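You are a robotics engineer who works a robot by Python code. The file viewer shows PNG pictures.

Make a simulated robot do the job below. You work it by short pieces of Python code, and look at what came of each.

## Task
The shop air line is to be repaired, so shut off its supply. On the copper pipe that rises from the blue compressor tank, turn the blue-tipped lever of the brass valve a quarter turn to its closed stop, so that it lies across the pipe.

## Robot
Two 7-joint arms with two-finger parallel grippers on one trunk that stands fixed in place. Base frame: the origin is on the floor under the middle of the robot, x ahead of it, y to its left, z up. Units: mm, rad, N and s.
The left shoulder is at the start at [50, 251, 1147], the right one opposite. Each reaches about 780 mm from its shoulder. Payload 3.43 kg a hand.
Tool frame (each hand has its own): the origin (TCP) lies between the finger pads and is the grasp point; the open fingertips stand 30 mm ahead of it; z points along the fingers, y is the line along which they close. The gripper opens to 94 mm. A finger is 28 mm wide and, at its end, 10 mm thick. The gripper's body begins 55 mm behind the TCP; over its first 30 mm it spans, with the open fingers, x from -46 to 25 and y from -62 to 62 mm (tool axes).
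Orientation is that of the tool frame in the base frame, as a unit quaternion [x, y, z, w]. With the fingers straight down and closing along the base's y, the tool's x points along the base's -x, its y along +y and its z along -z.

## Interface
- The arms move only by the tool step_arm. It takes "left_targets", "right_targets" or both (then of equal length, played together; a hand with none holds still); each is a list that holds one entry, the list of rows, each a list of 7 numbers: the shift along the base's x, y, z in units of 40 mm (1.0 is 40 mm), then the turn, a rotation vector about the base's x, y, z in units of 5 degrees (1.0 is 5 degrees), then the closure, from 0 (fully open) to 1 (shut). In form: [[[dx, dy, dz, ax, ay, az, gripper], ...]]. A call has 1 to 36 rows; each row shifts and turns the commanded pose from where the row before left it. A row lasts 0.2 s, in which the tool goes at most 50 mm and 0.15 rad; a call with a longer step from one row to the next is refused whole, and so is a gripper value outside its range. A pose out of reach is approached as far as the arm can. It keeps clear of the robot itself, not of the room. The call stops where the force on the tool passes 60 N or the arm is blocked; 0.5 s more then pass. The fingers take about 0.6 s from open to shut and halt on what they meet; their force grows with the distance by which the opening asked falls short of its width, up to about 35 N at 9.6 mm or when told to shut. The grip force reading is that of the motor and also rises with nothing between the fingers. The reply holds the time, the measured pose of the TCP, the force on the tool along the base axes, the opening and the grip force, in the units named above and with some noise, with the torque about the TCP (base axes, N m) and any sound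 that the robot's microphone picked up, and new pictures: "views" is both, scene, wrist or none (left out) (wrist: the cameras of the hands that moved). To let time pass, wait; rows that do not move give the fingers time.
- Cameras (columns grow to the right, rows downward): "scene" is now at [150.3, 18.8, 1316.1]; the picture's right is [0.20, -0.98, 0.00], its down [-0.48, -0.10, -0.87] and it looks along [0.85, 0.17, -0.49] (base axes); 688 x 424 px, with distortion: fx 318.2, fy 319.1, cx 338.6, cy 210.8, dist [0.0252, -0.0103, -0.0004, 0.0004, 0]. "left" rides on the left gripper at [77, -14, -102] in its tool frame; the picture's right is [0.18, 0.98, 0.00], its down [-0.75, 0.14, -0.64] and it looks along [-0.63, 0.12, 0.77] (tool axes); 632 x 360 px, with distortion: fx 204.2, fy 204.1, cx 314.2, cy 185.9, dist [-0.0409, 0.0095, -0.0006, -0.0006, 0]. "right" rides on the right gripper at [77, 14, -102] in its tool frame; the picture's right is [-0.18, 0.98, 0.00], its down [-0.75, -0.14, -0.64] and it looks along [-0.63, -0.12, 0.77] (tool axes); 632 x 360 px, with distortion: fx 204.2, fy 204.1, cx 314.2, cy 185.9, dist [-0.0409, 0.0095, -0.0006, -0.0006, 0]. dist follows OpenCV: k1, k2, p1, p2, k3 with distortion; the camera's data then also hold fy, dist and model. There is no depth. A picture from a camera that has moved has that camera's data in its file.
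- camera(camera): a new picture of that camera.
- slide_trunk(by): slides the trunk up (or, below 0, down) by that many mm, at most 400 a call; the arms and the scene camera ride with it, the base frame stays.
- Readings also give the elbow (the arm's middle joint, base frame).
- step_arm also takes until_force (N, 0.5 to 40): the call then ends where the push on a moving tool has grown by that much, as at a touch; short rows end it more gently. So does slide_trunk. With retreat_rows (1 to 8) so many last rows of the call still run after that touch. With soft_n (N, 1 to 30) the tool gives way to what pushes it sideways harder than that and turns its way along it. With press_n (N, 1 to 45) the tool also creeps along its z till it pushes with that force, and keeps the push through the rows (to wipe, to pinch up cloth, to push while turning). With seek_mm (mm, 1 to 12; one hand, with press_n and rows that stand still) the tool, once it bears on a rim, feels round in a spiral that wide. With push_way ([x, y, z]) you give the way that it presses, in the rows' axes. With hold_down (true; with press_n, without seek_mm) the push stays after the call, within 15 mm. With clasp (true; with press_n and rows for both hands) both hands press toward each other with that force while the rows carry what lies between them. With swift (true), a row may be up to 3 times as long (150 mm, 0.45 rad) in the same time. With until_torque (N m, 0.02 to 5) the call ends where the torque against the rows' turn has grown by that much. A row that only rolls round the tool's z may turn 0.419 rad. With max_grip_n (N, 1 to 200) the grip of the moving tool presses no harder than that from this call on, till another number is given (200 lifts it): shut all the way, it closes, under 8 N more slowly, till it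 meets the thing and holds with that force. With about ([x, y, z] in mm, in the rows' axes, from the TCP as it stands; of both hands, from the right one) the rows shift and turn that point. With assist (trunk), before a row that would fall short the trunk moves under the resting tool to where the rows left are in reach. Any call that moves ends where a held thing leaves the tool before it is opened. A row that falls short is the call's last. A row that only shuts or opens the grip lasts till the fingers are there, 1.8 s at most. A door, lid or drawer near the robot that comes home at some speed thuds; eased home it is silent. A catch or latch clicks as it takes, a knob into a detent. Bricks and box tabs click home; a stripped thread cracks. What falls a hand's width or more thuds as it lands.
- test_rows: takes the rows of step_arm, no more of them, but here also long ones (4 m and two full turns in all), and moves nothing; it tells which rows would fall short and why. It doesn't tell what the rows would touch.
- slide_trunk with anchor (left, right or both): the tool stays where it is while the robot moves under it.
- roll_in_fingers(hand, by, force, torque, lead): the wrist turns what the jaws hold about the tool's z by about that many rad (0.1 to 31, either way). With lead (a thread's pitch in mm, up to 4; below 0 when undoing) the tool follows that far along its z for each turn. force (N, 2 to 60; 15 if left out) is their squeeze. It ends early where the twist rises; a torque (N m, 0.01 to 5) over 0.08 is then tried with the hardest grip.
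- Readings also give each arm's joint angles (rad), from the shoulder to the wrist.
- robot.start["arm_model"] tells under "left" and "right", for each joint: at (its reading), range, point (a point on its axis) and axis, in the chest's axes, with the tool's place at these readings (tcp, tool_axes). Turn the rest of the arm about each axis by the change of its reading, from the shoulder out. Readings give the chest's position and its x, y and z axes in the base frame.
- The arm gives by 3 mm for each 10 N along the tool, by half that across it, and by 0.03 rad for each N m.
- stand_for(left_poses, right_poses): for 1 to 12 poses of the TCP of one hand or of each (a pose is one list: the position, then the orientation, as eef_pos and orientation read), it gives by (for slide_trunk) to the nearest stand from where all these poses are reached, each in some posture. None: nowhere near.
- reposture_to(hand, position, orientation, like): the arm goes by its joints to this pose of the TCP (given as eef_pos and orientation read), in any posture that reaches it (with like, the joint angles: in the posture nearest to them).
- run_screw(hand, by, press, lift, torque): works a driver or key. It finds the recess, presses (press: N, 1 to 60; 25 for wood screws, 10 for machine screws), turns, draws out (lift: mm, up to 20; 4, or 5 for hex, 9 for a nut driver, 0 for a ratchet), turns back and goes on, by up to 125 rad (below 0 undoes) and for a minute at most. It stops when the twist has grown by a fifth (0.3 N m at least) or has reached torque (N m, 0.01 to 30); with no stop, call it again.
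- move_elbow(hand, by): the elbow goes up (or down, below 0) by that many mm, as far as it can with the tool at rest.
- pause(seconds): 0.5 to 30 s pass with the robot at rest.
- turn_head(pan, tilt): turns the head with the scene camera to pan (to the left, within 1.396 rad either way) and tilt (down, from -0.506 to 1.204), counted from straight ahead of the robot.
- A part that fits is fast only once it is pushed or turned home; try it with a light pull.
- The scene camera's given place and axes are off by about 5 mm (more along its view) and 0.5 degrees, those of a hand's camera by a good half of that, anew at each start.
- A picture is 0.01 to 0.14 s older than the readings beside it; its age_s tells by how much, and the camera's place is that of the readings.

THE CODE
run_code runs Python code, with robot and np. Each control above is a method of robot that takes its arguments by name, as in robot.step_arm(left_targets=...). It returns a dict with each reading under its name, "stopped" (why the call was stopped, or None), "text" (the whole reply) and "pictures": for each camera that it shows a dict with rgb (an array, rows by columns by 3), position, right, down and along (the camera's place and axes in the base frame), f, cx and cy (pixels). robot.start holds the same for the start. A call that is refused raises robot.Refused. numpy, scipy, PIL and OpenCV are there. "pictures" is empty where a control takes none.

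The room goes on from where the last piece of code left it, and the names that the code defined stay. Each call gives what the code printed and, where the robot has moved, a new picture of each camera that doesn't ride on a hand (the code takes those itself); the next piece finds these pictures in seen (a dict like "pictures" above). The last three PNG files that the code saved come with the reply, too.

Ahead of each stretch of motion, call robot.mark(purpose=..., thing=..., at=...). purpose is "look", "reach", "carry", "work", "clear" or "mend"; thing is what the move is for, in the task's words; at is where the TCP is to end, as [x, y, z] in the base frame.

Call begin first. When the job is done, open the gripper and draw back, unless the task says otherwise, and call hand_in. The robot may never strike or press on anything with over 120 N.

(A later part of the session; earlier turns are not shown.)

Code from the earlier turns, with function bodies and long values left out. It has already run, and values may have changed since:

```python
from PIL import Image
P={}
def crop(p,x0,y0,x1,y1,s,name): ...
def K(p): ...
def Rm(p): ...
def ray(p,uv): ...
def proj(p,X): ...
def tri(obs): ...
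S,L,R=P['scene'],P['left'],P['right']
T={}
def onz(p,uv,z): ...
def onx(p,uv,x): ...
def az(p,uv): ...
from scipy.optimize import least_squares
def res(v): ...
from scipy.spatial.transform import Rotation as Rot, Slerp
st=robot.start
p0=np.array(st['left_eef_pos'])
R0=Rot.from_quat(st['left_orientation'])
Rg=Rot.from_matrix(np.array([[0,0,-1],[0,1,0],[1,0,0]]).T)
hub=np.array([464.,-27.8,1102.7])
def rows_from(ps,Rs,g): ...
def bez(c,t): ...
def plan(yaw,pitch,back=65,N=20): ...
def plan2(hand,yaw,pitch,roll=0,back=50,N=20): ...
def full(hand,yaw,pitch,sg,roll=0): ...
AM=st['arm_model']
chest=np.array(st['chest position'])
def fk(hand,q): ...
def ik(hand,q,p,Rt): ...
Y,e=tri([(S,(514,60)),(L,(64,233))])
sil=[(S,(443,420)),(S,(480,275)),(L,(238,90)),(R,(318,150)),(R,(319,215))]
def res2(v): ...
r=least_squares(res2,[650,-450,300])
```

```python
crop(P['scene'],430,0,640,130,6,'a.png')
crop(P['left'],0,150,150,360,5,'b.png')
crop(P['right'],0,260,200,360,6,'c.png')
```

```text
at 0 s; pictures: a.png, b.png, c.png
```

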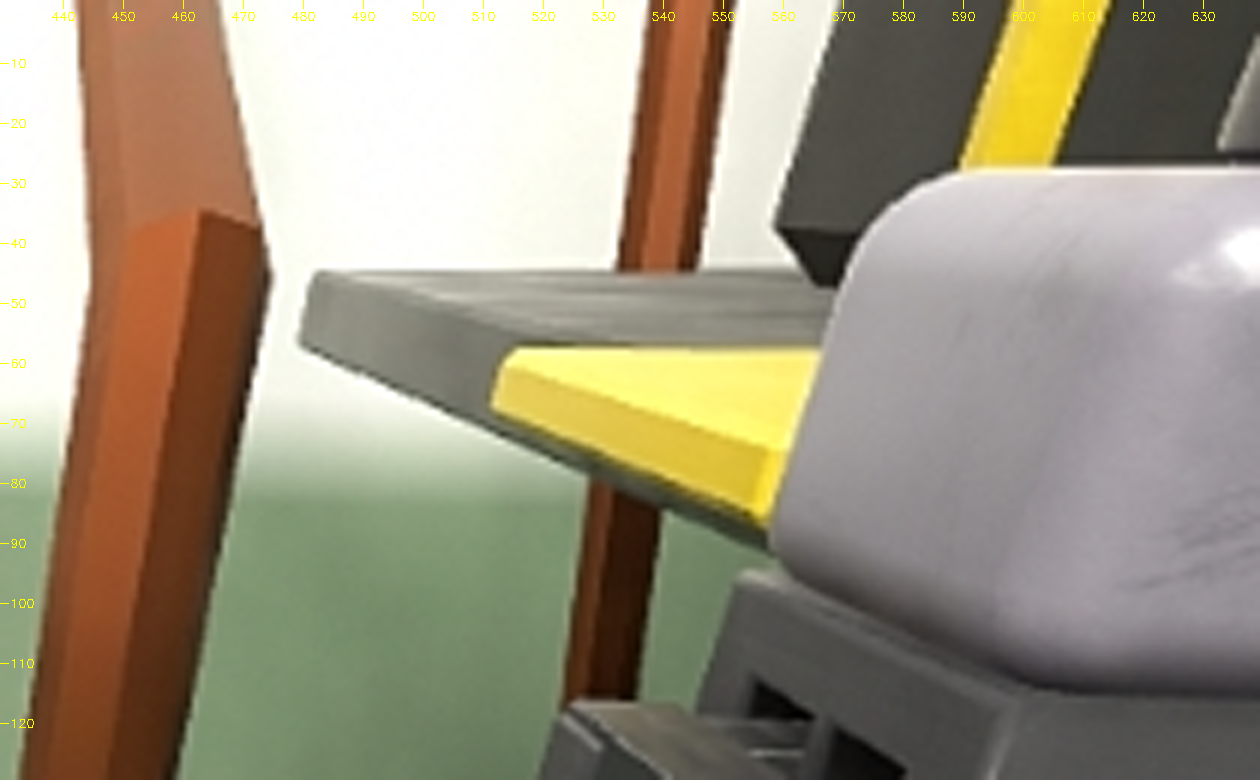

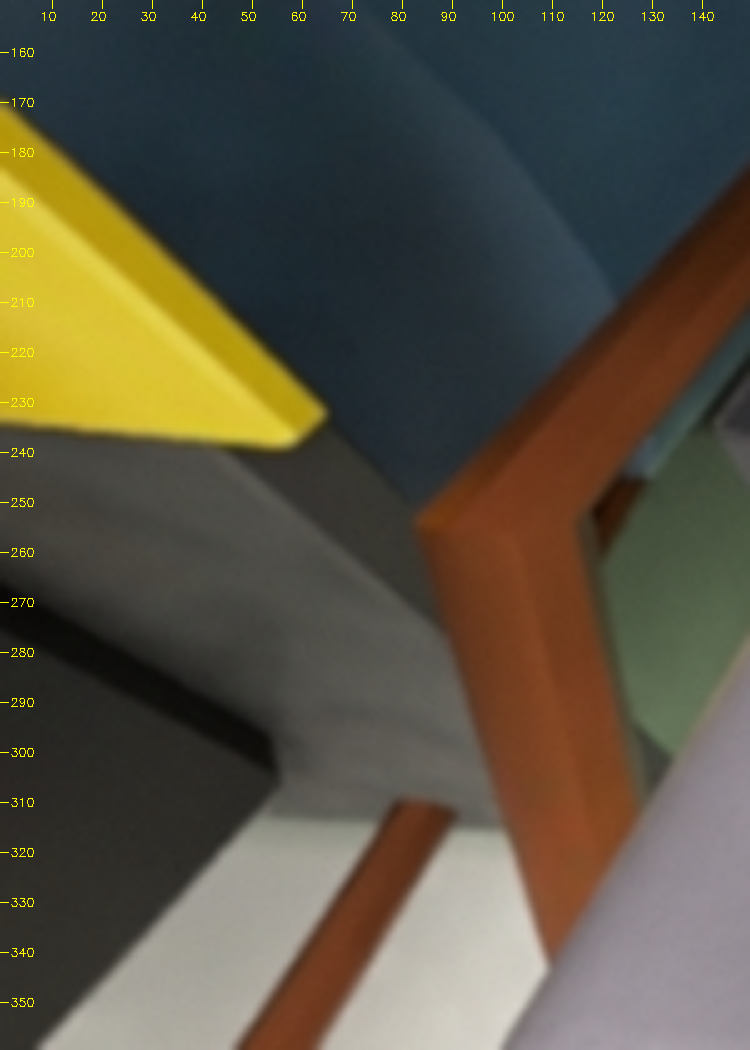

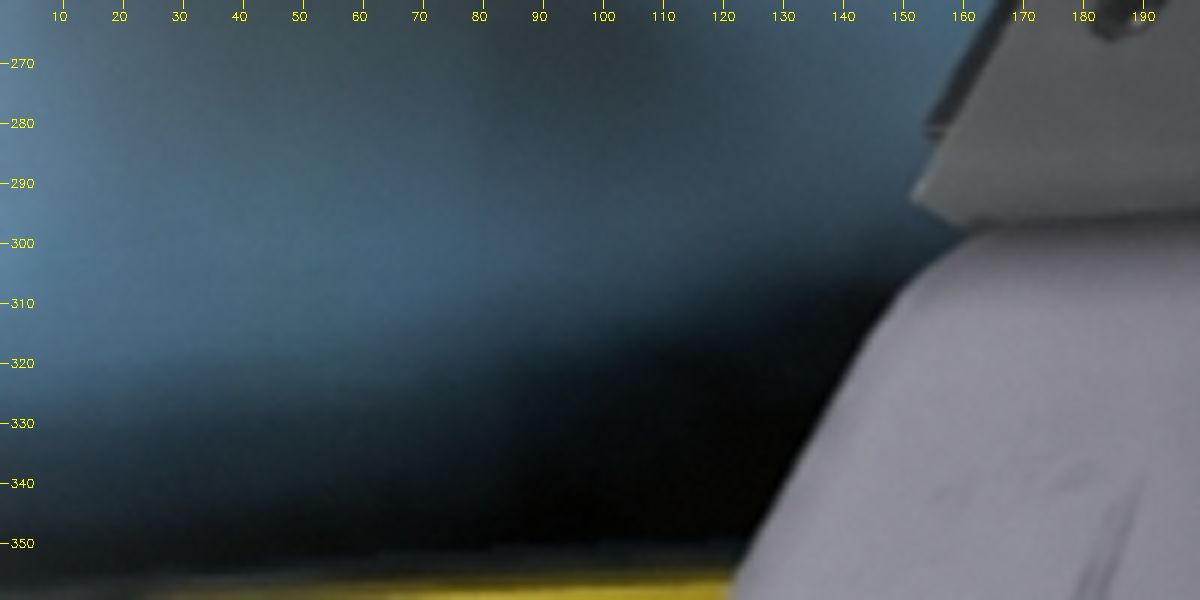

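```python
Yt,e=tri([(S,(514,57.5)),(L,(58,239))]);print(Yt,e)
Yb,e=tri([(S,(511.5,67.5)),(L,(65,232))]);print(Yb,e)
print('front corner',onz(S,(558,75),Yt[2]),onz(S,(556,86),Yb[2]))
for uv,Yc in (((558,75),Yt),((556,86),Yb)):
    o,d=ray(S,uv);print(o+d*(Yc[1]-o[1])/d[1])
for uv in [(60,357),(122,354)]: print('R yellow',onz(R,uv,Yb[2]).round())
for uv in [(60,352),(122,349)]: print('R grey',onz(R,uv,Yb[2]-8).round())
print(onz(L,(0,170),Yb[2]))
```

```text
[ 511.92133718  -75.13895265 1290.73087769] [array([-1.8,  2.1]), array([-2.8,  1.2])]
[ 510.69475479  -74.80747739 1282.29685447] [array([-1.8,  2. ]), array([-2.7,  1.1])]
front corner [ 391.12712599  -72.44192815 1290.73087769] [ 406.35476764  -79.12286448 1282.29685447]
[ 398.24574646  -75.13895265 1289.98099059]
[ 395.07062636  -74.80747739 1283.7865337 ]
R yellow [ 396. -302. 1282.]
R yellow [ 394. -249. 1282.]
R grey [ 421. -341. 1274.]
R grey [ 419. -278. 1274.]
[ 423.69862714  -71.93053848 1282.29685447]
at 0 s; pictures: none, as the robot has not moved
```

```python
def plan3(yaw,pitch,back=42,N=20):
    Rg2=Rot.from_euler('z',-yaw,degrees=True)*Rot.from_euler('y',pitch,degrees=True)*Rg
    z=Rg2.apply([0,0,1])
    c=np.array([464.,-27.8,1025.]); g=c-7*z; pre=g-back*z
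    ts=np.linspace(0,1,N+1); ss=ts*ts*(3-2*ts)*0.6+0.4*ts
    ps=[bez([p0,[400,165,1210],pre+np.array([-3,50,25]),pre],s) for s in ss]
    sl=Slerp([0,1],Rot.concatenate([R0,Rg2]));Rs=[sl(min(1,s)) for s in ss]
    return ps,Rs,pre,g,Rg2
def full3(yaw,pitch,sg,back=48):
    ps,Rs,pre,g,Rg2=plan3(yaw,pitch,back)
    pp=ps+[g];RR=Rs+[Rg2]
    for a in np.linspace(0,95,10)[1:]:
        q=Rot.from_rotvec([sg*np.radians(a),0,0]);pp.append(hub+q.apply(g-hub));RR.append(q*Rg2)
    for k in range(2):
        pp.append(pp[-1]-24*RR[-1].apply([0,0,1]));RR.append(RR[-1])
    return pp,RR
for yaw in (0,3,6,9):
  for pitch in (8,12,16,20):
    for sg in (1,-1):
        pp,RR=full3(yaw,pitch,sg)
        print(yaw,pitch,sg,robot.test_rows(left_targets=[rows_from(pp,RR,0.5)])['text'][:150])
```

```text
0 8 1 left hand would fall short: row 18 (row 18: the arm would meet the robot's body; short by 8.0 mm and 0.035 rad; another posture of the arm reaches the
0 8 -1 left hand would fall short: row 18 (row 18: the arm would meet the robot's body; short by 8.0 mm and 0.035 rad; the last pose is in reach with the tru
0 12 1 left hand would fall short: row 18 (row 18: the arm would meet the robot's body; short by 5.0 mm and 0.035 rad; another posture of the arm reaches the
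0 12 -1 left hand would fall short: row 18 (row 18: the arm would meet the robot's body; short by 5.0 mm and 0.035 rad; another posture of the arm reaches the
0 16 1 every row is in reach
0 16 -1 every row is in reach
0 20 1 left hand would fall short: row 32 (row 32: the arm would meet the robot's body; short by 6.0 mm and 0.0 rad; another posture of the arm reaches the l
0 20 -1 every row is in reach
3 8 1 left hand would fall short: row 19 (row 19: the arm would meet the robot's body; short by 5.0 mm and 0.035 rad; another posture of the arm reaches the
3 8 -1 left hand would fall short: row 19 (row 19: the arm would meet the robot's body; short by 5.0 mm and 0.035 rad; no clear posture reaches the last pose
3 12 1 every row is in reach
3 12 -1 every row is in reach
3 16 1 every row is in reach
3 16 -1 every row is in reach
3 20 1 every row is in reach
3 20 -1 every row is in reach
6 8 1 every row is in reach
6 8 -1 every row is in reach
6 12 1 every row is in reach
6 12 -1 every row is in reach
6 16 1 every row is in reach
6 16 -1 every row is in reach
6 20 1 every row is in reach
6 20 -1 left hand would fall short: row 30 (row 30: the arm would meet the robot's body; short by 5.0 mm and 0.07 rad; another posture of the arm reaches the 
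9 8 1 every row is in reach
9 8 -1 left hand would fall short: row 32 (row 32: the arm would meet the robot's body; short by 25.0 mm and 0.0 rad; the last pose is in reach with the trun
9 12 1 every row is in reach
9 12 -1 left hand would fall short: row 32 (row 32: the arm would meet the robot's body; short by 25.0 mm and 0.0 rad; another posture of the arm reaches the 
9 16 1 every row is in reach
9 16 -1 left hand would fall short: row 29, 30, 31, 32 (row 29: the arm would meet the robot's body; short by 5.0 mm and 0.07 rad; another posture of the arm 
9 20 1 every row is in reach
9 20 -1 left hand would fall short: row 29, 30, 31, 32 (row 29: the arm would meet the robot's body; short by 17.0 mm and 0.209 rad; another posture of the ar
at 0 s; pictures: scene
```

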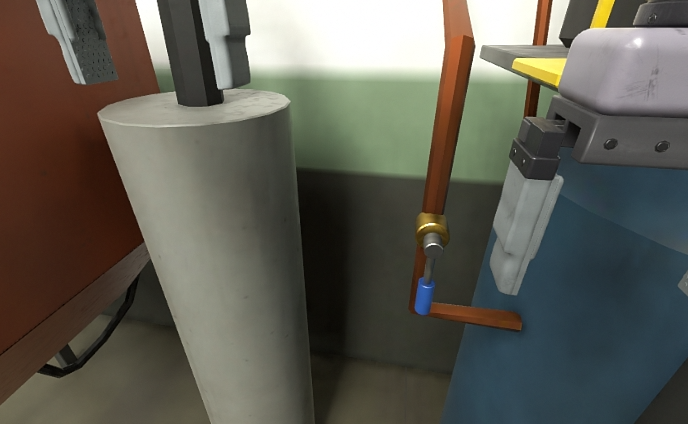

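```python
for sg in (1,-1):
    pp,RR=full3(4,14,sg); print(robot.test_rows(left_targets=[rows_from(pp,RR,0.5)])['text'][:150])
ps,Rs,pre,g,RG=plan3(4,14,48)
print(pre,g,max((p+r.apply([0,0,30]))[0] for p,r in zip(ps,Rs)))
rows=rows_from(ps,Rs,np.minimum(0.4,np.linspace(0.04,0.8,20)))
print(np.abs(np.linalg.norm(np.array(rows)[:,:3],axis=1)*40).max(),np.linalg.norm(np.array(rows)[:,3:6],axis=1).max()*5)
robot.mark(purpose='reach',thing='blue-tipped lever of the brass valve',at=[float(v) for v in g])
r=robot.step_arm(left_targets=[rows],views='both')
print(r['text'])
def save(p,name,s=2):
    im=Image.fromarray(p['rgb']);im.resize((im.width*s,im.height*s),Image.LANCZOS).save(name)
L1=r['pictures']['left'];S1=r['pictures']['scene'];R1=robot.camera(camera='right')['pictures']['right']
save(L1,'a.png');save(R1,'b.png')
```

```text
every row is in reach
every row is in reach
[ 410.76373259  -24.07735754 1038.30570426] [ 457.22447506  -27.32620914 1026.69345327] 439.80169663365797
26.799446017875116 4.927236163389429
time: 4.4
left_eef_pos: [410.6, -23.3, 1038.7]
left_orientation: [0.026, 0.788, -0.023, 0.614]
left_ft_force: [0.0, 0.2, 0.3]
left_ft_torque: [-0.02, 0.01, 0.01]
left_grip_width: 56.6
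left_grasp_force: 0.1
left_joint angles: [2.201, -0.241, -2.166, 2.119, -2.389, 1.595, -0.614]
left_elbow: [288.0, 164.7, 1303.3]
right_eef_pos: [324.9, -104.1, 1209.1]
right_orientation: [0.0, 1.0, 0.0, 0.0]
right_ft_force: [-0.6, -0.3, 0.1]
right_ft_torque: [-0.02, -0.04, 0.03]
right_grip_width: 94.1
right_grasp_force: 0.0
right_joint angles: [1.993, 0.438, -1.176, 1.775, -1.03, 2.009, -1.602]
right_elbow: [298.3, -362.3, 1266.2]
left joints allow a turn about the tool's z of: [0.0, -4.189]
trunk travel left (down, up): [-363.0, 69.0]
chest position: [0.8, 0.6, 1147.3]
chest axes: [[1.0, 0.0, -0.0002], [0.0, 1.0, 0.0], [0.0002, 0.0, 1.0]]
head pan, tilt: [0.201, 0.513]
at 4 s; pictures: scene, a.png, b.png
```

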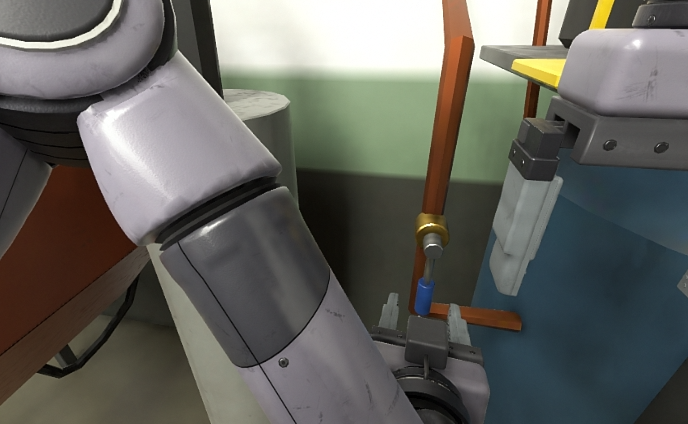

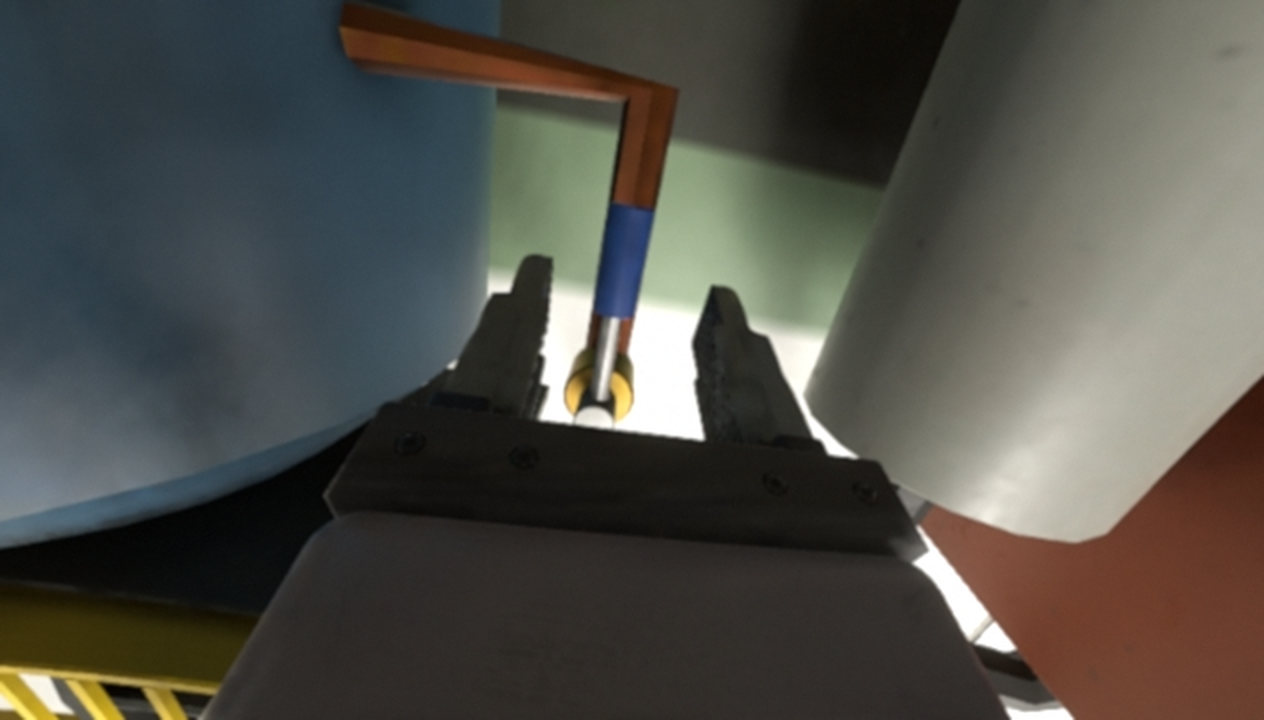

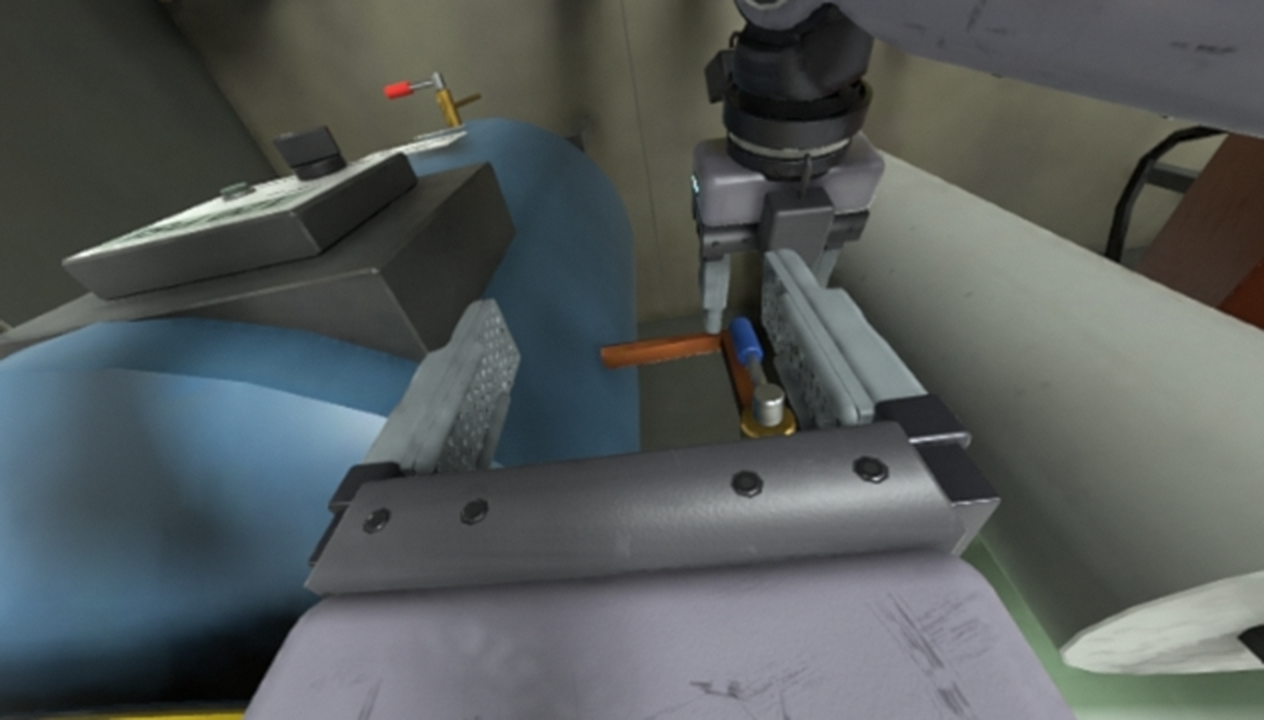

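```python
crop(L1,260,90,360,225,8,'a.png')
for k in ['hubtop','blue_top','blue_bot','brassface']: print(k,proj(L1,T[k]).round(1))
print({k:v for k,v in L1.items() if k!='rgb'})
for k,uv in dict(blue_top=(307.3,154.5),blue_bot=(315.7,104),brassface=(299.5,197.5),hubtop=(297.3,211)).items():
    print(k,*tri(pts_ := [*{'hubtop':[(S,(433.3,250.5)),(L,(177.5,124.3)),(R,(384,196))],'blue_top':[(S,(426.5,282)),(L,(194,117.8)),(R,(374.6,178.2))],'blue_bot':[(S,(421.8,309)),(L,(203,108.5)),(R,(370,162))],'brassface':[(S,(432,236.5)),(L,(181,140)),(R,(383.8,210.5))]}[k],(L1,uv)]))
```

```text
hubtop [[299.2 220.6]]
blue_top [[309.3 161.8]]
blue_bot [[318.8 114.6]]
brassface [[301.5 206.4]]
{'position': array([292.9, -30.6, 987.7]), 'right': array([ 0.0233,  0.9831, -0.1818]), 'down': array([-0.4279,  0.1742,  0.887 ]), 'along': array([0.9036, 0.0571, 0.4247]), 'f': 204.2, 'cx': 314.2, 'cy': 185.9, 'fy': 204.1, 'dist': array([-0.0409,  0.0095, -0.0006, -0.0006,  0.    ]), 'model': 'radial', 'age_s': 0.135}
blue_top [ 469.0110005   -29.4625188  1042.47719111] [array([1.1, 0.9]), array([0.7, 1. ]), array([-0.9, -0.5]), array([1.6, 1.7])]
blue_bot [465.62448342 -29.2031601  999.65962698] [array([1.3, 0.7]), array([1.1, 0.6]), array([-1.4, -0.3]), array([2.5, 2.5])]
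brassface [ 487.34201767  -29.25910026 1098.26220752] [array([1.1, 1. ]), array([1.2, 1.5]), array([-1.9, -0.8]), array([1.6, 2.2])]
hubtop [ 458.81638064  -29.27540847 1097.43161621] [array([1.1, 1.5]), array([1.3, 1.6]), array([-1.7, -0.4]), array([1.6, 2.4])]
at 4 s; pictures: a.png
```

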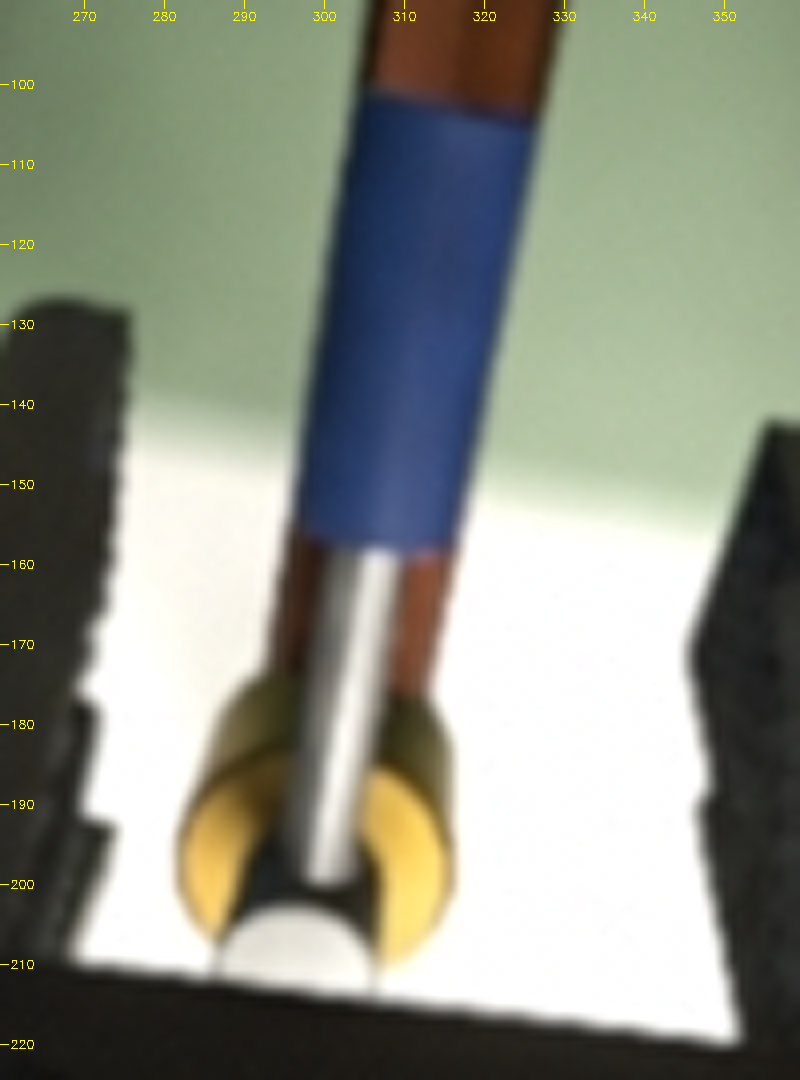

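```python
obs={'hubtop':[('S',S,(433.3,250.5)),('L',L,(177.5,124.3)),('R',R,(384,196)),('L',L1,(296.6,211.3))],
'blue_top':[('S',S,(426.5,282)),('L',L,(194,117.8)),('R',R,(374.6,178.2)),('L',L1,(306.6,155.2))],
'blue_bot':[('S',S,(421.8,309)),('L',L,(203,108.5)),('R',R,(370,162)),('L',L1,(315.8,103))],
'brassface':[('S',S,(432,236.5)),('L',L,(181,140)),('R',R,(383.8,210.5)),('L',L1,(299,198.5))]}
fixed=[(Yt,[('S',S,(514,57.5)),('L',L,(58,239))]),(Yb,[('S',S,(511.5,67.5)),('L',L,(65,232))]),(T['tank'],[('S',S,(520,322)),('L',L,(153,112.5)),('R',R,(302,178.5))])]
def adj(p,d):
    Rc=Rm(p);q=dict(p);q['position']=p['position']+Rc.T@d[:3]
    Rn=Rot.from_rotvec(np.radians(d[3:])).as_matrix()@Rc;q['right'],q['down'],q['along']=Rn;return q
keys=list(obs)
def resB(v):
    D={'S':v[0:6],'L':v[6:12],'R':v[12:18]};X=v[18:].reshape(-1,3);out=[]
    for i,k in enumerate(keys):
        for c,p,uv in obs[k]: out+=list((proj(adj(p,D[c]),X[i])[0]-uv)/0.7)
    for j,(_,o) in enumerate(fixed):
        for c,p,uv in o: out+=list((proj(adj(p,D[c]),X[4+j])[0]-uv)/1.2)
    out+=list(D['S']/[3,3,5,.4,.4,.4])+list(D['L']/[2,2,3,.3,.3,.3])+list(D['R']/[2,2,3,.3,.3,.3])
    return out
v0=np.r_[np.zeros(18),np.concatenate([T[k] for k in keys]+[f[0] for f in fixed])]
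rb=least_squares(resB,v0);print(rb.x[:18].reshape(3,6).round(2));XB=rb.x[18:].reshape(-1,3);print(dict(zip(keys,XB.round(1))),rb.cost)
DS,DL,DR=rb.x[:18].reshape(3,6)
pl=np.array(r['left_eef_pos']);Rl=Rot.from_quat(r['left_orientation'])
print('orientation error deg',np.degrees((Rl*RG.inv()).as_rotvec()))
tips=[pl+Rl.apply([0,s*(28.3+5),30]) for s in (1,-1)]
print(proj(S1,tips),proj(adj(S1,DS),tips));print(proj(R1,tips),proj(adj(R1,DR),tips));print(proj(L1,tips),proj(adj(L1,DL),tips))
crop(S1,365,270,485,350,9,'a.png');crop(R1,330,110,410,190,9,'b.png')
```

```text
[[ 2.16  1.16  5.02  0.16 -0.08  0.01]
 [ 1.74  1.47 -1.73  0.14 -0.1  -0.  ]
 [-1.04 -0.57  1.01 -0.03  0.18  0.04]]
{'hubtop': array([ 458.5,  -29.4, 1097.5]), 'blue_top': array([ 468.6,  -29.5, 1043. ]), 'blue_bot': array([466.7, -29.4, 998.3]), 'brassface': array([ 486.4,  -29.3, 1098.7])} 4.5062809894026685
orientation error deg [-0.23734039  0.15771468  0.02706844]
[[395.37052606 301.01044299]
 [453.21551004 312.37494412]] [[393.81273042 300.2531021 ]
 [452.29628136 311.74005023]]
[[395.56033238 156.87373692]
 [353.93537317 160.82584223]] [[397.18565414 157.27975793]
 [355.36482006 161.23061001]]
[[357.96144329 161.7031203 ]
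 [269.88416261 147.52924278]] [[354.87477687 159.57238138]
 [267.64472119 145.46327928]]
at 4 s; pictures: a.png, b.png
```

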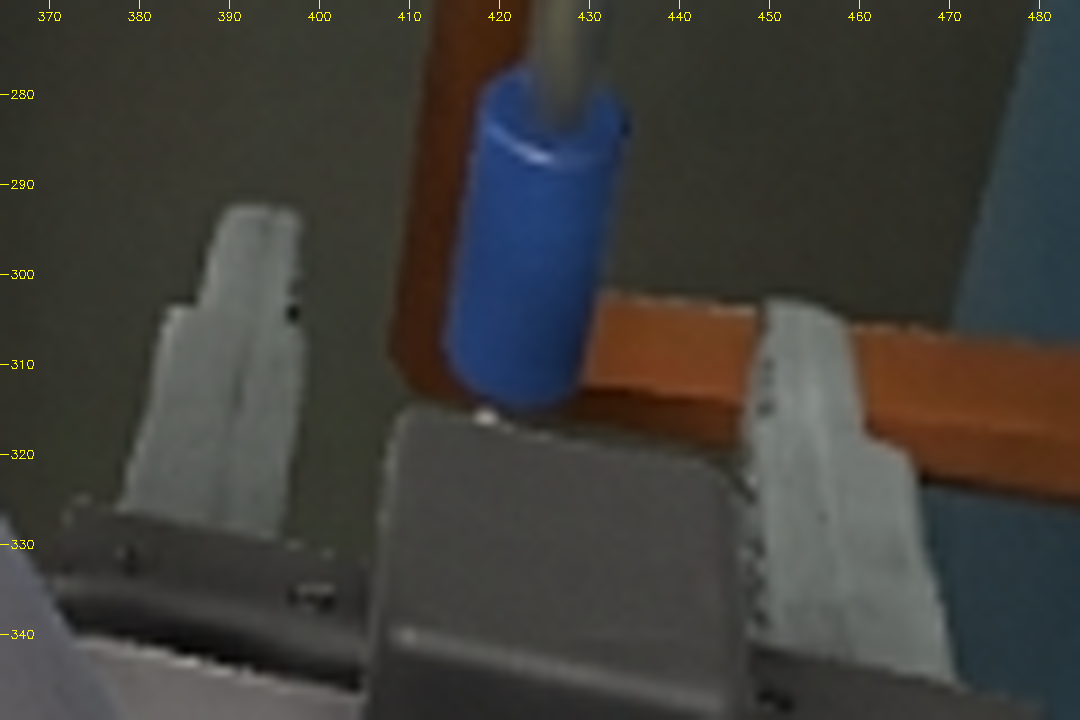

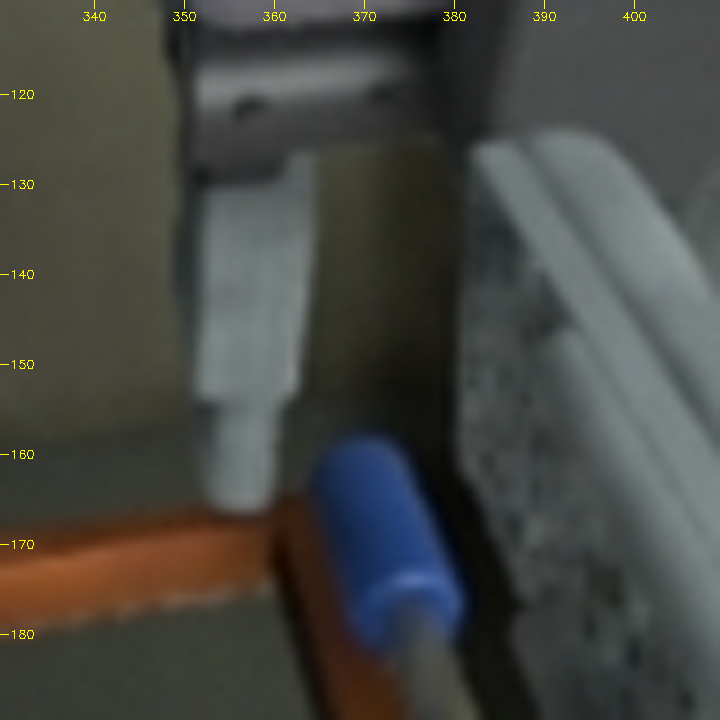

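```python
hub=np.array([467.5,-29.4,1098.]);c=np.array([467.5,-29.4,1020.5]);zt=RG.apply([0,0,1])
g=c-6*zt
fr=[0,0.22,0.52,0.8,0.95,1,1]
pp=[pl+(g-pl)*f for f in fr];RR=[RG]*len(pp)
rows=rows_from(pp,RR,[.4,.4,.45,.5,.55,1])
for sg in (1,-1):
    p2=[g];R2=[RG]
    for a in np.linspace(0,94,14)[1:]:
        q=Rot.from_rotvec([sg*np.radians(a),0,0]);p2.append(hub+q.apply(g-hub));R2.append(q*RG)
    print(robot.test_rows(left_targets=[rows+rows_from(p2,R2,1)])['text'][:200])
robot.mark(purpose='reach',thing='blue-tipped lever of the brass valve',at=[float(v) for v in g])
r=robot.step_arm(left_targets=[rows],views='both')
print(r['text'])
save(r['pictures']['left'],'a.png')
```

```text
every row is in reach
every row is in reach
time: 6.2
left_eef_pos: [461.1, -29.1, 1021.6]
left_orientation: [0.028, 0.787, -0.022, 0.616]
left_ft_force: [0.3, 2.9, -0.4]
left_ft_torque: [-0.06, 0.0, -0.04]
left_grip_width: 20.9
left_grasp_force: 35.1
left_joint angles: [2.112, -0.218, -2.255, 1.958, -2.492, 1.485, -0.682]
left_elbow: [307.7, 171.4, 1284.4]
right_eef_pos: [324.6, -103.9, 1209.2]
right_orientation: [0.0, 1.0, 0.0, 0.0]
right_ft_force: [0.5, 0.1, 0.5]
right_ft_torque: [0.01, 0.0, 0.01]
right_grip_width: 94.1
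right_grasp_force: 0.0
right_joint angles: [1.993, 0.438, -1.176, 1.775, -1.028, 2.009, -1.602]
right_elbow: [298.3, -362.3, 1266.2]
left joints allow a turn about the tool's z of: [0.175, -4.189]
trunk travel left (down, up): [-363.0, 69.0]
chest position: [0.5, 0.9, 1147.2]
chest axes: [[1.0, 0.0, 0.0001], [0.0, 1.0, -0.0003], [-0.0001, 0.0003, 1.0]]
head pan, tilt: [0.201, 0.513]
at 6 s; pictures: scene, a.png
```

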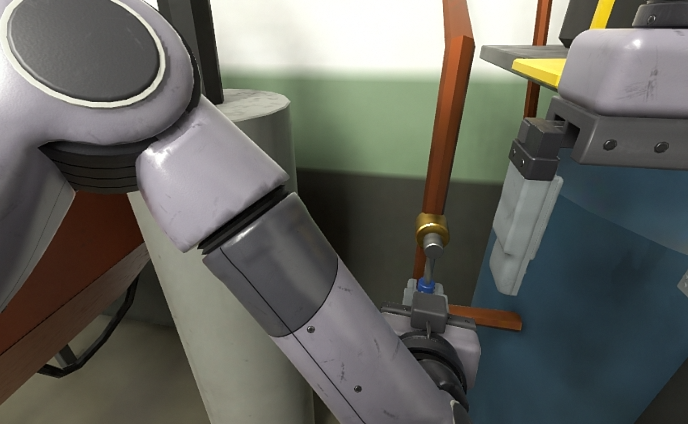

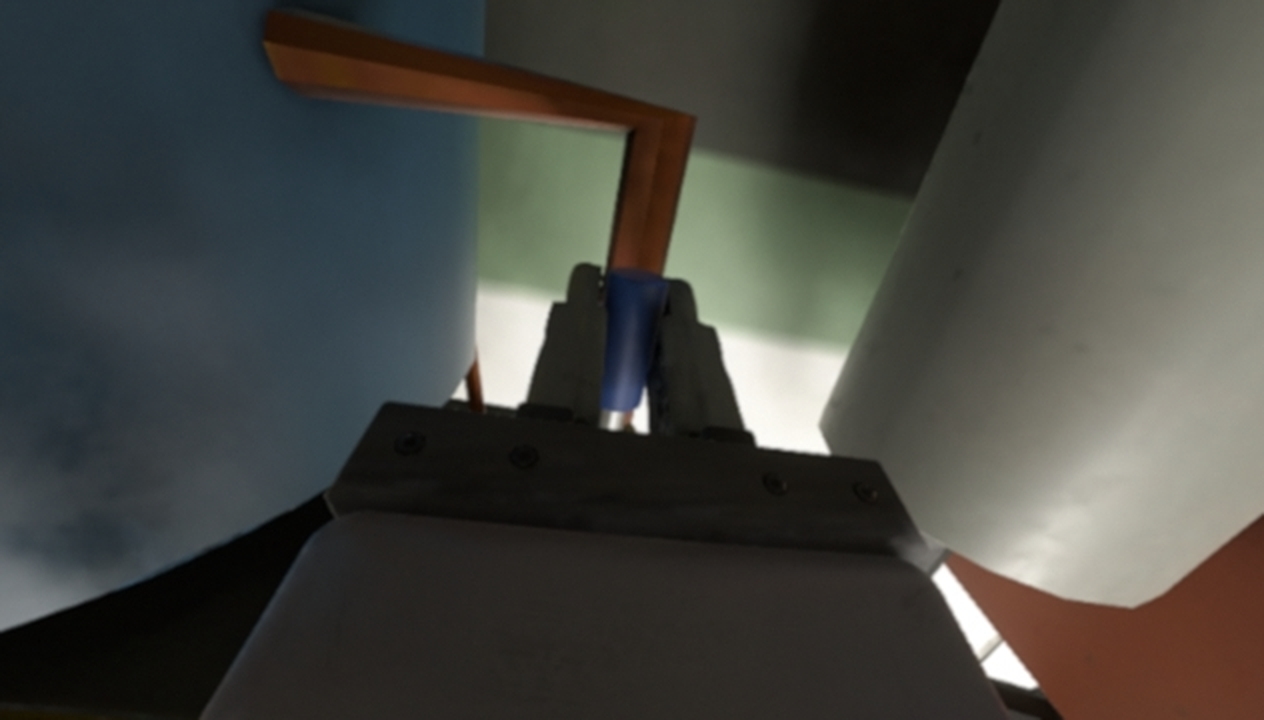

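```python
def arc(angs,p=g,Rr=RG,h=None):
    h=hub if h is None else h
    qs=[Rot.from_rotvec([np.radians(a),0,0]) for a in angs]
    return [h+q.apply(p-h) for q in qs],[q*Rr for q in qs]
steps=[0.8]*7+[1.4,2.2,3.0]+[3.6]*19+[2.4,1.0]
angs=np.r_[0,np.cumsum(steps)];print(angs[-1])
pp,RR=arc(angs)
robot.mark(purpose='work',thing='blue-tipped lever of the brass valve',at=[float(v) for v in arc([90])[0][0]])
r=robot.step_arm(left_targets=[rows_from(pp,RR,1)],until_force=20,views='both')
print(r['text'])
def ang(r):
    d=np.array(r['left_eef_pos'])-hub;d0=g-hub
    return np.degrees(np.arctan2(d[1],-d[2])-np.arctan2(d0[1],-d0[2])),np.hypot(d[1],d[2]),np.degrees((Rot.from_quat(r['left_orientation'])*RG.inv()).as_rotvec())
print(ang(r))
save(r['pictures']['left'],'a.png')
```

```text
84.0
time: 12.7
left_eef_pos: [460.5, 47.7, 1088.5]
left_orientation: [0.428, 0.605, 0.507, 0.439]
left_ft_force: [-5.2, 6.9, -1.6]
left_ft_torque: [-0.31, 0.01, -0.13]
left_grip_width: 21.3
left_grasp_force: 35.1
left_joint angles: [2.32, -0.188, -2.272, 2.047, -2.232, 1.66, -2.065]
left_elbow: [273.5, 179.9, 1336.7]
right_eef_pos: [324.8, -104.1, 1211.4]
right_orientation: [0.0, 1.0, 0.0, 0.0]
right_ft_force: [0.4, 0.3, 0.3]
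right_ft_torque: [-0.01, 0.0, 0.0]
right_grip_width: 94.1
right_grasp_force: 0.0
right_joint angles: [1.993, 0.438, -1.176, 1.775, -1.028, 2.009, -1.602]
right_elbow: [301.2, -360.2, 1268.3]
left joints allow a turn about the tool's z of: [0.175, -5.411]
trunk travel left (down, up): [-363.0, 69.0]
chest position: [-0.3, 0.7, 1146.7]
chest axes: [[1.0, 0.0, 0.0006], [0.0, 1.0, -0.0008], [-0.0006, 0.0008, 1.0]]
head pan, tilt: [0.201, 0.513]
(np.float64(82.66965250550385), np.float64(77.6830740895338), array([83.19407469,  0.42416349,  0.12008201]))
at 13 s; pictures: scene, a.png
```

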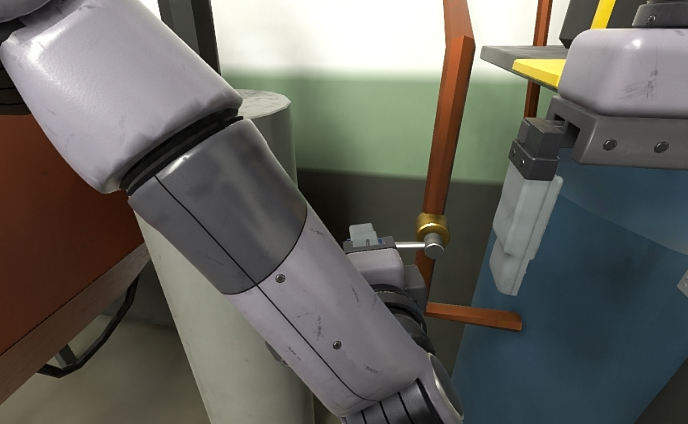

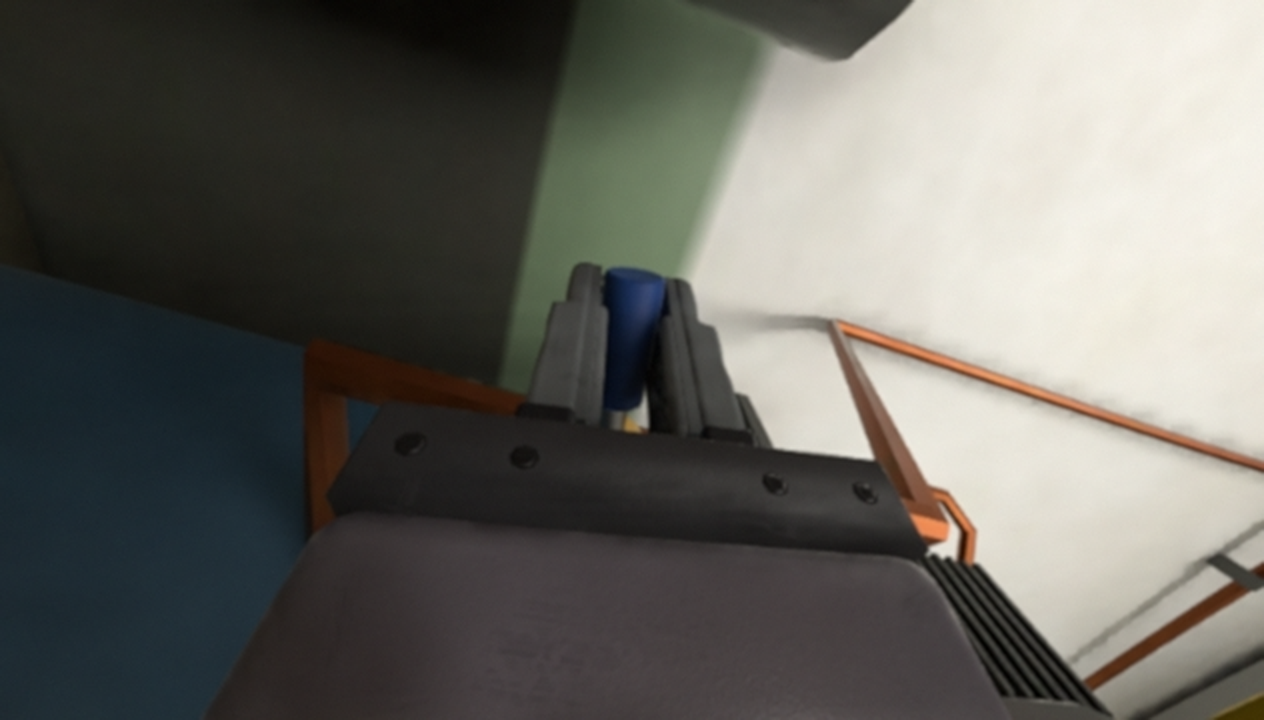

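```python
angs=84+np.r_[0,np.cumsum([1.2,1.2,1.2,1.0]+[0.6]*13)]
pp,RR=arc(angs)
rows=rows_from(pp,RR,1);print(robot.test_rows(left_targets=[rows])['text'])
robot.mark(purpose='work',thing='blue-tipped lever of the brass valve',at=[float(v) for v in arc([90])[0][0]])
r=robot.step_arm(left_targets=[rows],until_force=10,views='both')
print(r['text']);print(r['stopped'],ang(r))
F=np.array(r['left_ft_force']);print('torque about hub',np.cross((np.array(r['left_eef_pos'])-hub)/1000,F)[0]+r['left_ft_torque'][0])
crop(r['pictures']['scene'],330,190,470,290,8,'a.png')
```

```text
every row is in reach
time: 16.7
left_eef_pos: [460.7, 48.9, 1101.6]
left_orientation: [0.469, 0.561, 0.553, 0.401]
left_ft_force: [-1.6, 2.8, -1.7]
left_ft_torque: [-0.43, 0.04, -0.05]
left_grip_width: 21.4
left_grasp_force: 34.8
left_joint angles: [2.33, -0.175, -2.255, 2.051, -2.241, 1.691, -2.253]
left_elbow: [269.4, 184.3, 1337.7]
right_eef_pos: [325.3, -104.4, 1211.2]
right_orientation: [0.0, 1.0, 0.0, 0.0]
right_ft_force: [-0.4, 0.0, 0.1]
right_ft_torque: [-0.01, 0.02, -0.01]
right_grip_width: 94.1
right_grasp_force: 0.1
right_joint angles: [1.993, 0.436, -1.176, 1.773, -1.028, 2.009, -1.602]
right_elbow: [301.2, -360.2, 1268.3]
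left joints allow a turn about the tool's z of: [0.349, -5.585]
trunk travel left (down, up): [-363.0, 69.0]
chest position: [0.2, 0.4, 1146.6]
chest axes: [[1.0, 0.0, 0.0], [0.0, 1.0, -0.0005], [0.0, 0.0005, 1.0]]
head pan, tilt: [0.201, 0.513]
stopped in row 17 (left hand): the force on the tool changed by as much as was asked; the commanded pose now lies on the row's line, as far along as the tool got
stopped in row 17 (left hand): the force on the tool changed by as much as was asked; the commanded pose now lies on the row's line, as far along as the tool got (np.float64(92.32647256794164), np.float64(78.3827149312908), array([92.87754538,  0.52396929, -0.6474088 ]))
torque about hub -0.5731899999999998
at 17 s; pictures: scene, a.png
```

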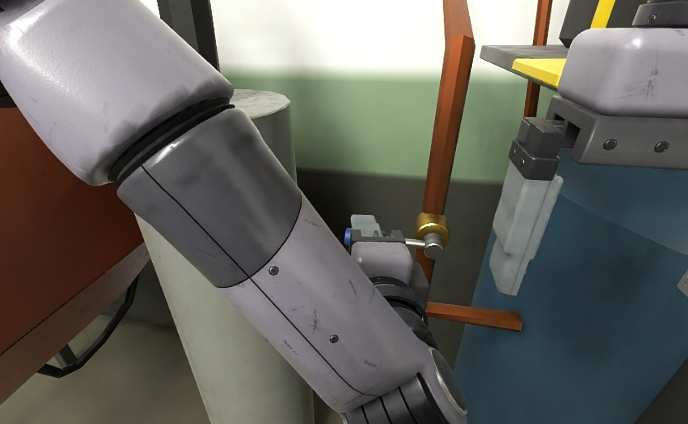

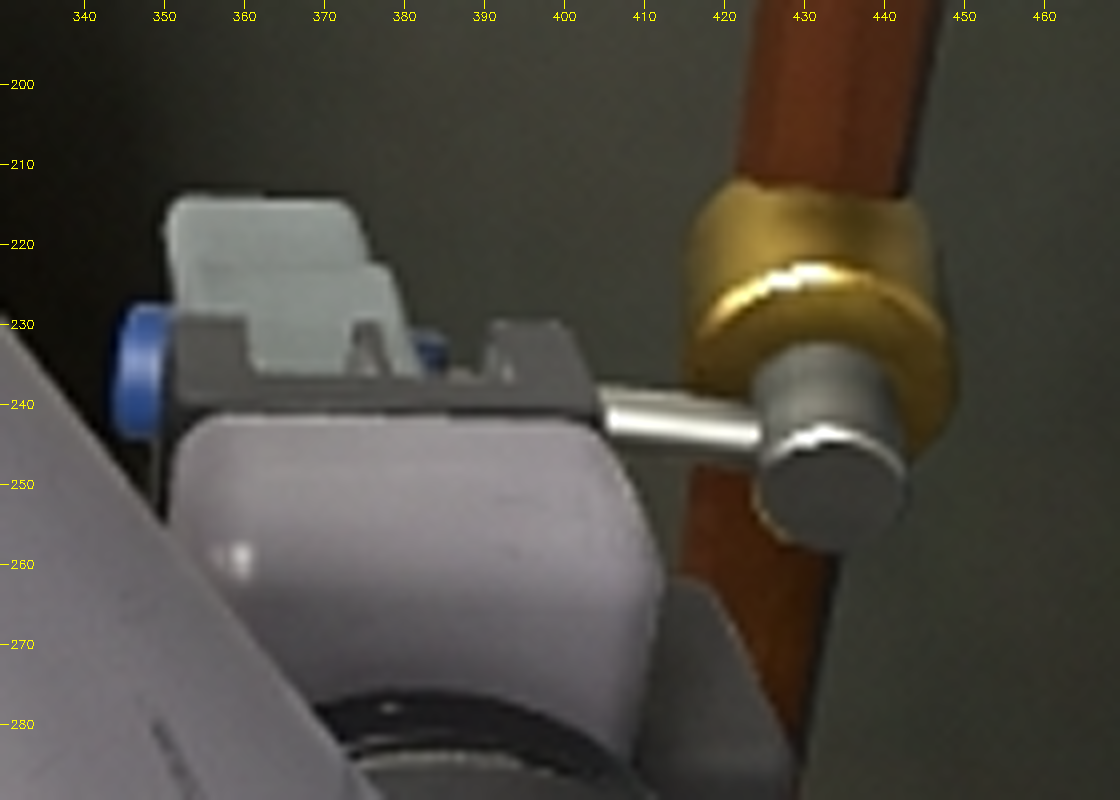

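```python
S2=r['pictures']['scene']
for a in (86,88,90,92,94):
    print(a,proj(adj(S2,DS),hub+Rot.from_rotvec([np.radians(a),0,0]).apply([0,0,-99.5])).round(1))
pe=np.array(r['left_eef_pos']);Re=Rot.from_quat(r['left_orientation']);ze=Re.apply([0,0,1]);print(ze)
end=pe+np.array([-65,75,8.])
ts=np.linspace(0,1,9);ss=ts*ts*(3-2*ts)*0.6+0.4*ts
ps=[bez([pe,pe-55*ze,pe-62*ze+[0,15,0],end],s) for s in ss]
print(np.round(ps))
rows_out=[[0,0,0,0,0,0,0.3]]+rows_from(ps,[Re]*len(ps),[0.2,0.1,0,0,0,0,0,0])
print(robot.test_rows(left_targets=[rows_out])['text'])
```

```text
86 [[347.6 240.8]]
88 [[347.5 238.4]]
90 [[347.5 236. ]]
92 [[347.5 233.5]]
94 [[347.7 231.1]]
[ 0.96738614  0.24401274 -0.06798416]
[[ 461.   49. 1102.]
 [ 449.   46. 1102.]
 [ 435.   44. 1103.]
 [ 421.   46. 1105.]
 [ 410.   53. 1106.]
 [ 403.   67. 1107.]
 [ 399.   87. 1108.]
 [ 397.  108. 1109.]
 [ 396.  124. 1110.]]
every row is in reach
at 17 s; pictures: scene
```

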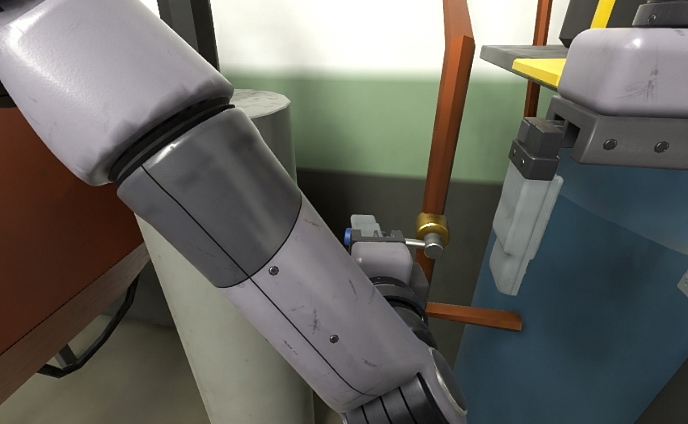

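```python
end=pe+np.array([-75,100,8.])
ts=np.linspace(0,1,10);ss=ts*ts*(3-2*ts)*0.6+0.4*ts
ps=[bez([pe,pe-55*ze,pe-66*ze+[0,20,0],end],s) for s in ss]
rows2=[[0,0,0,0,0,0,0.3]]+rows_from(ps,[Re]*len(ps),[0.2,0.1,0,0,0,0,0,0,0])
t=robot.test_rows(left_targets=[rows2])['text'];print(t)
if not t.startswith('every'): rows2=rows_out;end=pe+np.array([-65,75,8.])
robot.mark(purpose='clear',thing='blue-tipped lever of the brass valve',at=[float(v) for v in end])
r=robot.step_arm(left_targets=[rows2],views='both')
print(r['text'])
S3=r['pictures']['scene'];L3=r['pictures']['left']
for a in (88,90,92):
    X=[hub+Rot.from_rotvec([np.radians(a),0,0]).apply([0,0,-d]) for d in (55,99.5)]
    print(a,proj(adj(S3,DS),X).round(1).tolist(),proj(adj(L3,DL),X).round(1).tolist())
crop(S3,330,190,470,290,8,'a.png');save(L3,'b.png');save(robot.camera(camera='right')['pictures']['right'],'c.png')
```

```text
left hand would fall short: row 10 (row 10: joint 4 at its end (1 is at the shoulder); short by 6.0 mm and 0.0 rad; the last pose is in reach with the trunk moved by 50.0 mm; with assist the robot looks for a place from which the rows are in reach)
time: 19.8
left_eef_pos: [393.4, 121.6, 1109.1]
left_orientation: [0.47, 0.557, 0.555, 0.4]
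left_ft_force: [0.6, -0.4, 0.3]
left_ft_torque: [-0.01, -0.04, 0.01]
left_grip_width: 93.9
left_grasp_force: 0.1
left_joint angles: [2.482, -0.08, -2.272, 2.442, -2.189, 1.778, -2.042]
left_elbow: [240.7, 211.6, 1374.1]
right_eef_pos: [325.4, -104.0, 1208.7]
right_orientation: [0.0, 1.0, 0.0, 0.0]
right_ft_force: [0.4, -0.1, 0.2]
right_ft_torque: [-0.03, -0.01, -0.02]
right_grip_width: 94.1
right_grasp_force: 0.1
right_joint angles: [1.993, 0.438, -1.176, 1.773, -1.028, 2.009, -1.602]
right_elbow: [300.6, -361.0, 1271.5]
left joints allow a turn about the tool's z of: [1.047, -5.236]
trunk travel left (down, up): [-363.0, 69.0]
chest position: [-0.2, 0.4, 1146.3]
chest axes: [[1.0, 0.0, 0.0], [0.0, 1.0, 0.0001], [0.0, -0.0001, 1.0]]
head pan, tilt: [0.201, 0.513]
88 [[384.3, 241.6], [347.1, 238.4]] [[293.7, 224.9], [295.4, 191.3]]
90 [[384.4, 240.2], [347.1, 236.0]] [[295.4, 225.1], [298.7, 191.6]]
92 [[384.5, 238.9], [347.2, 233.6]] [[297.0, 225.3], [301.9, 192.1]]
at 20 s; pictures: scene, a.png, b.png, c.png
```

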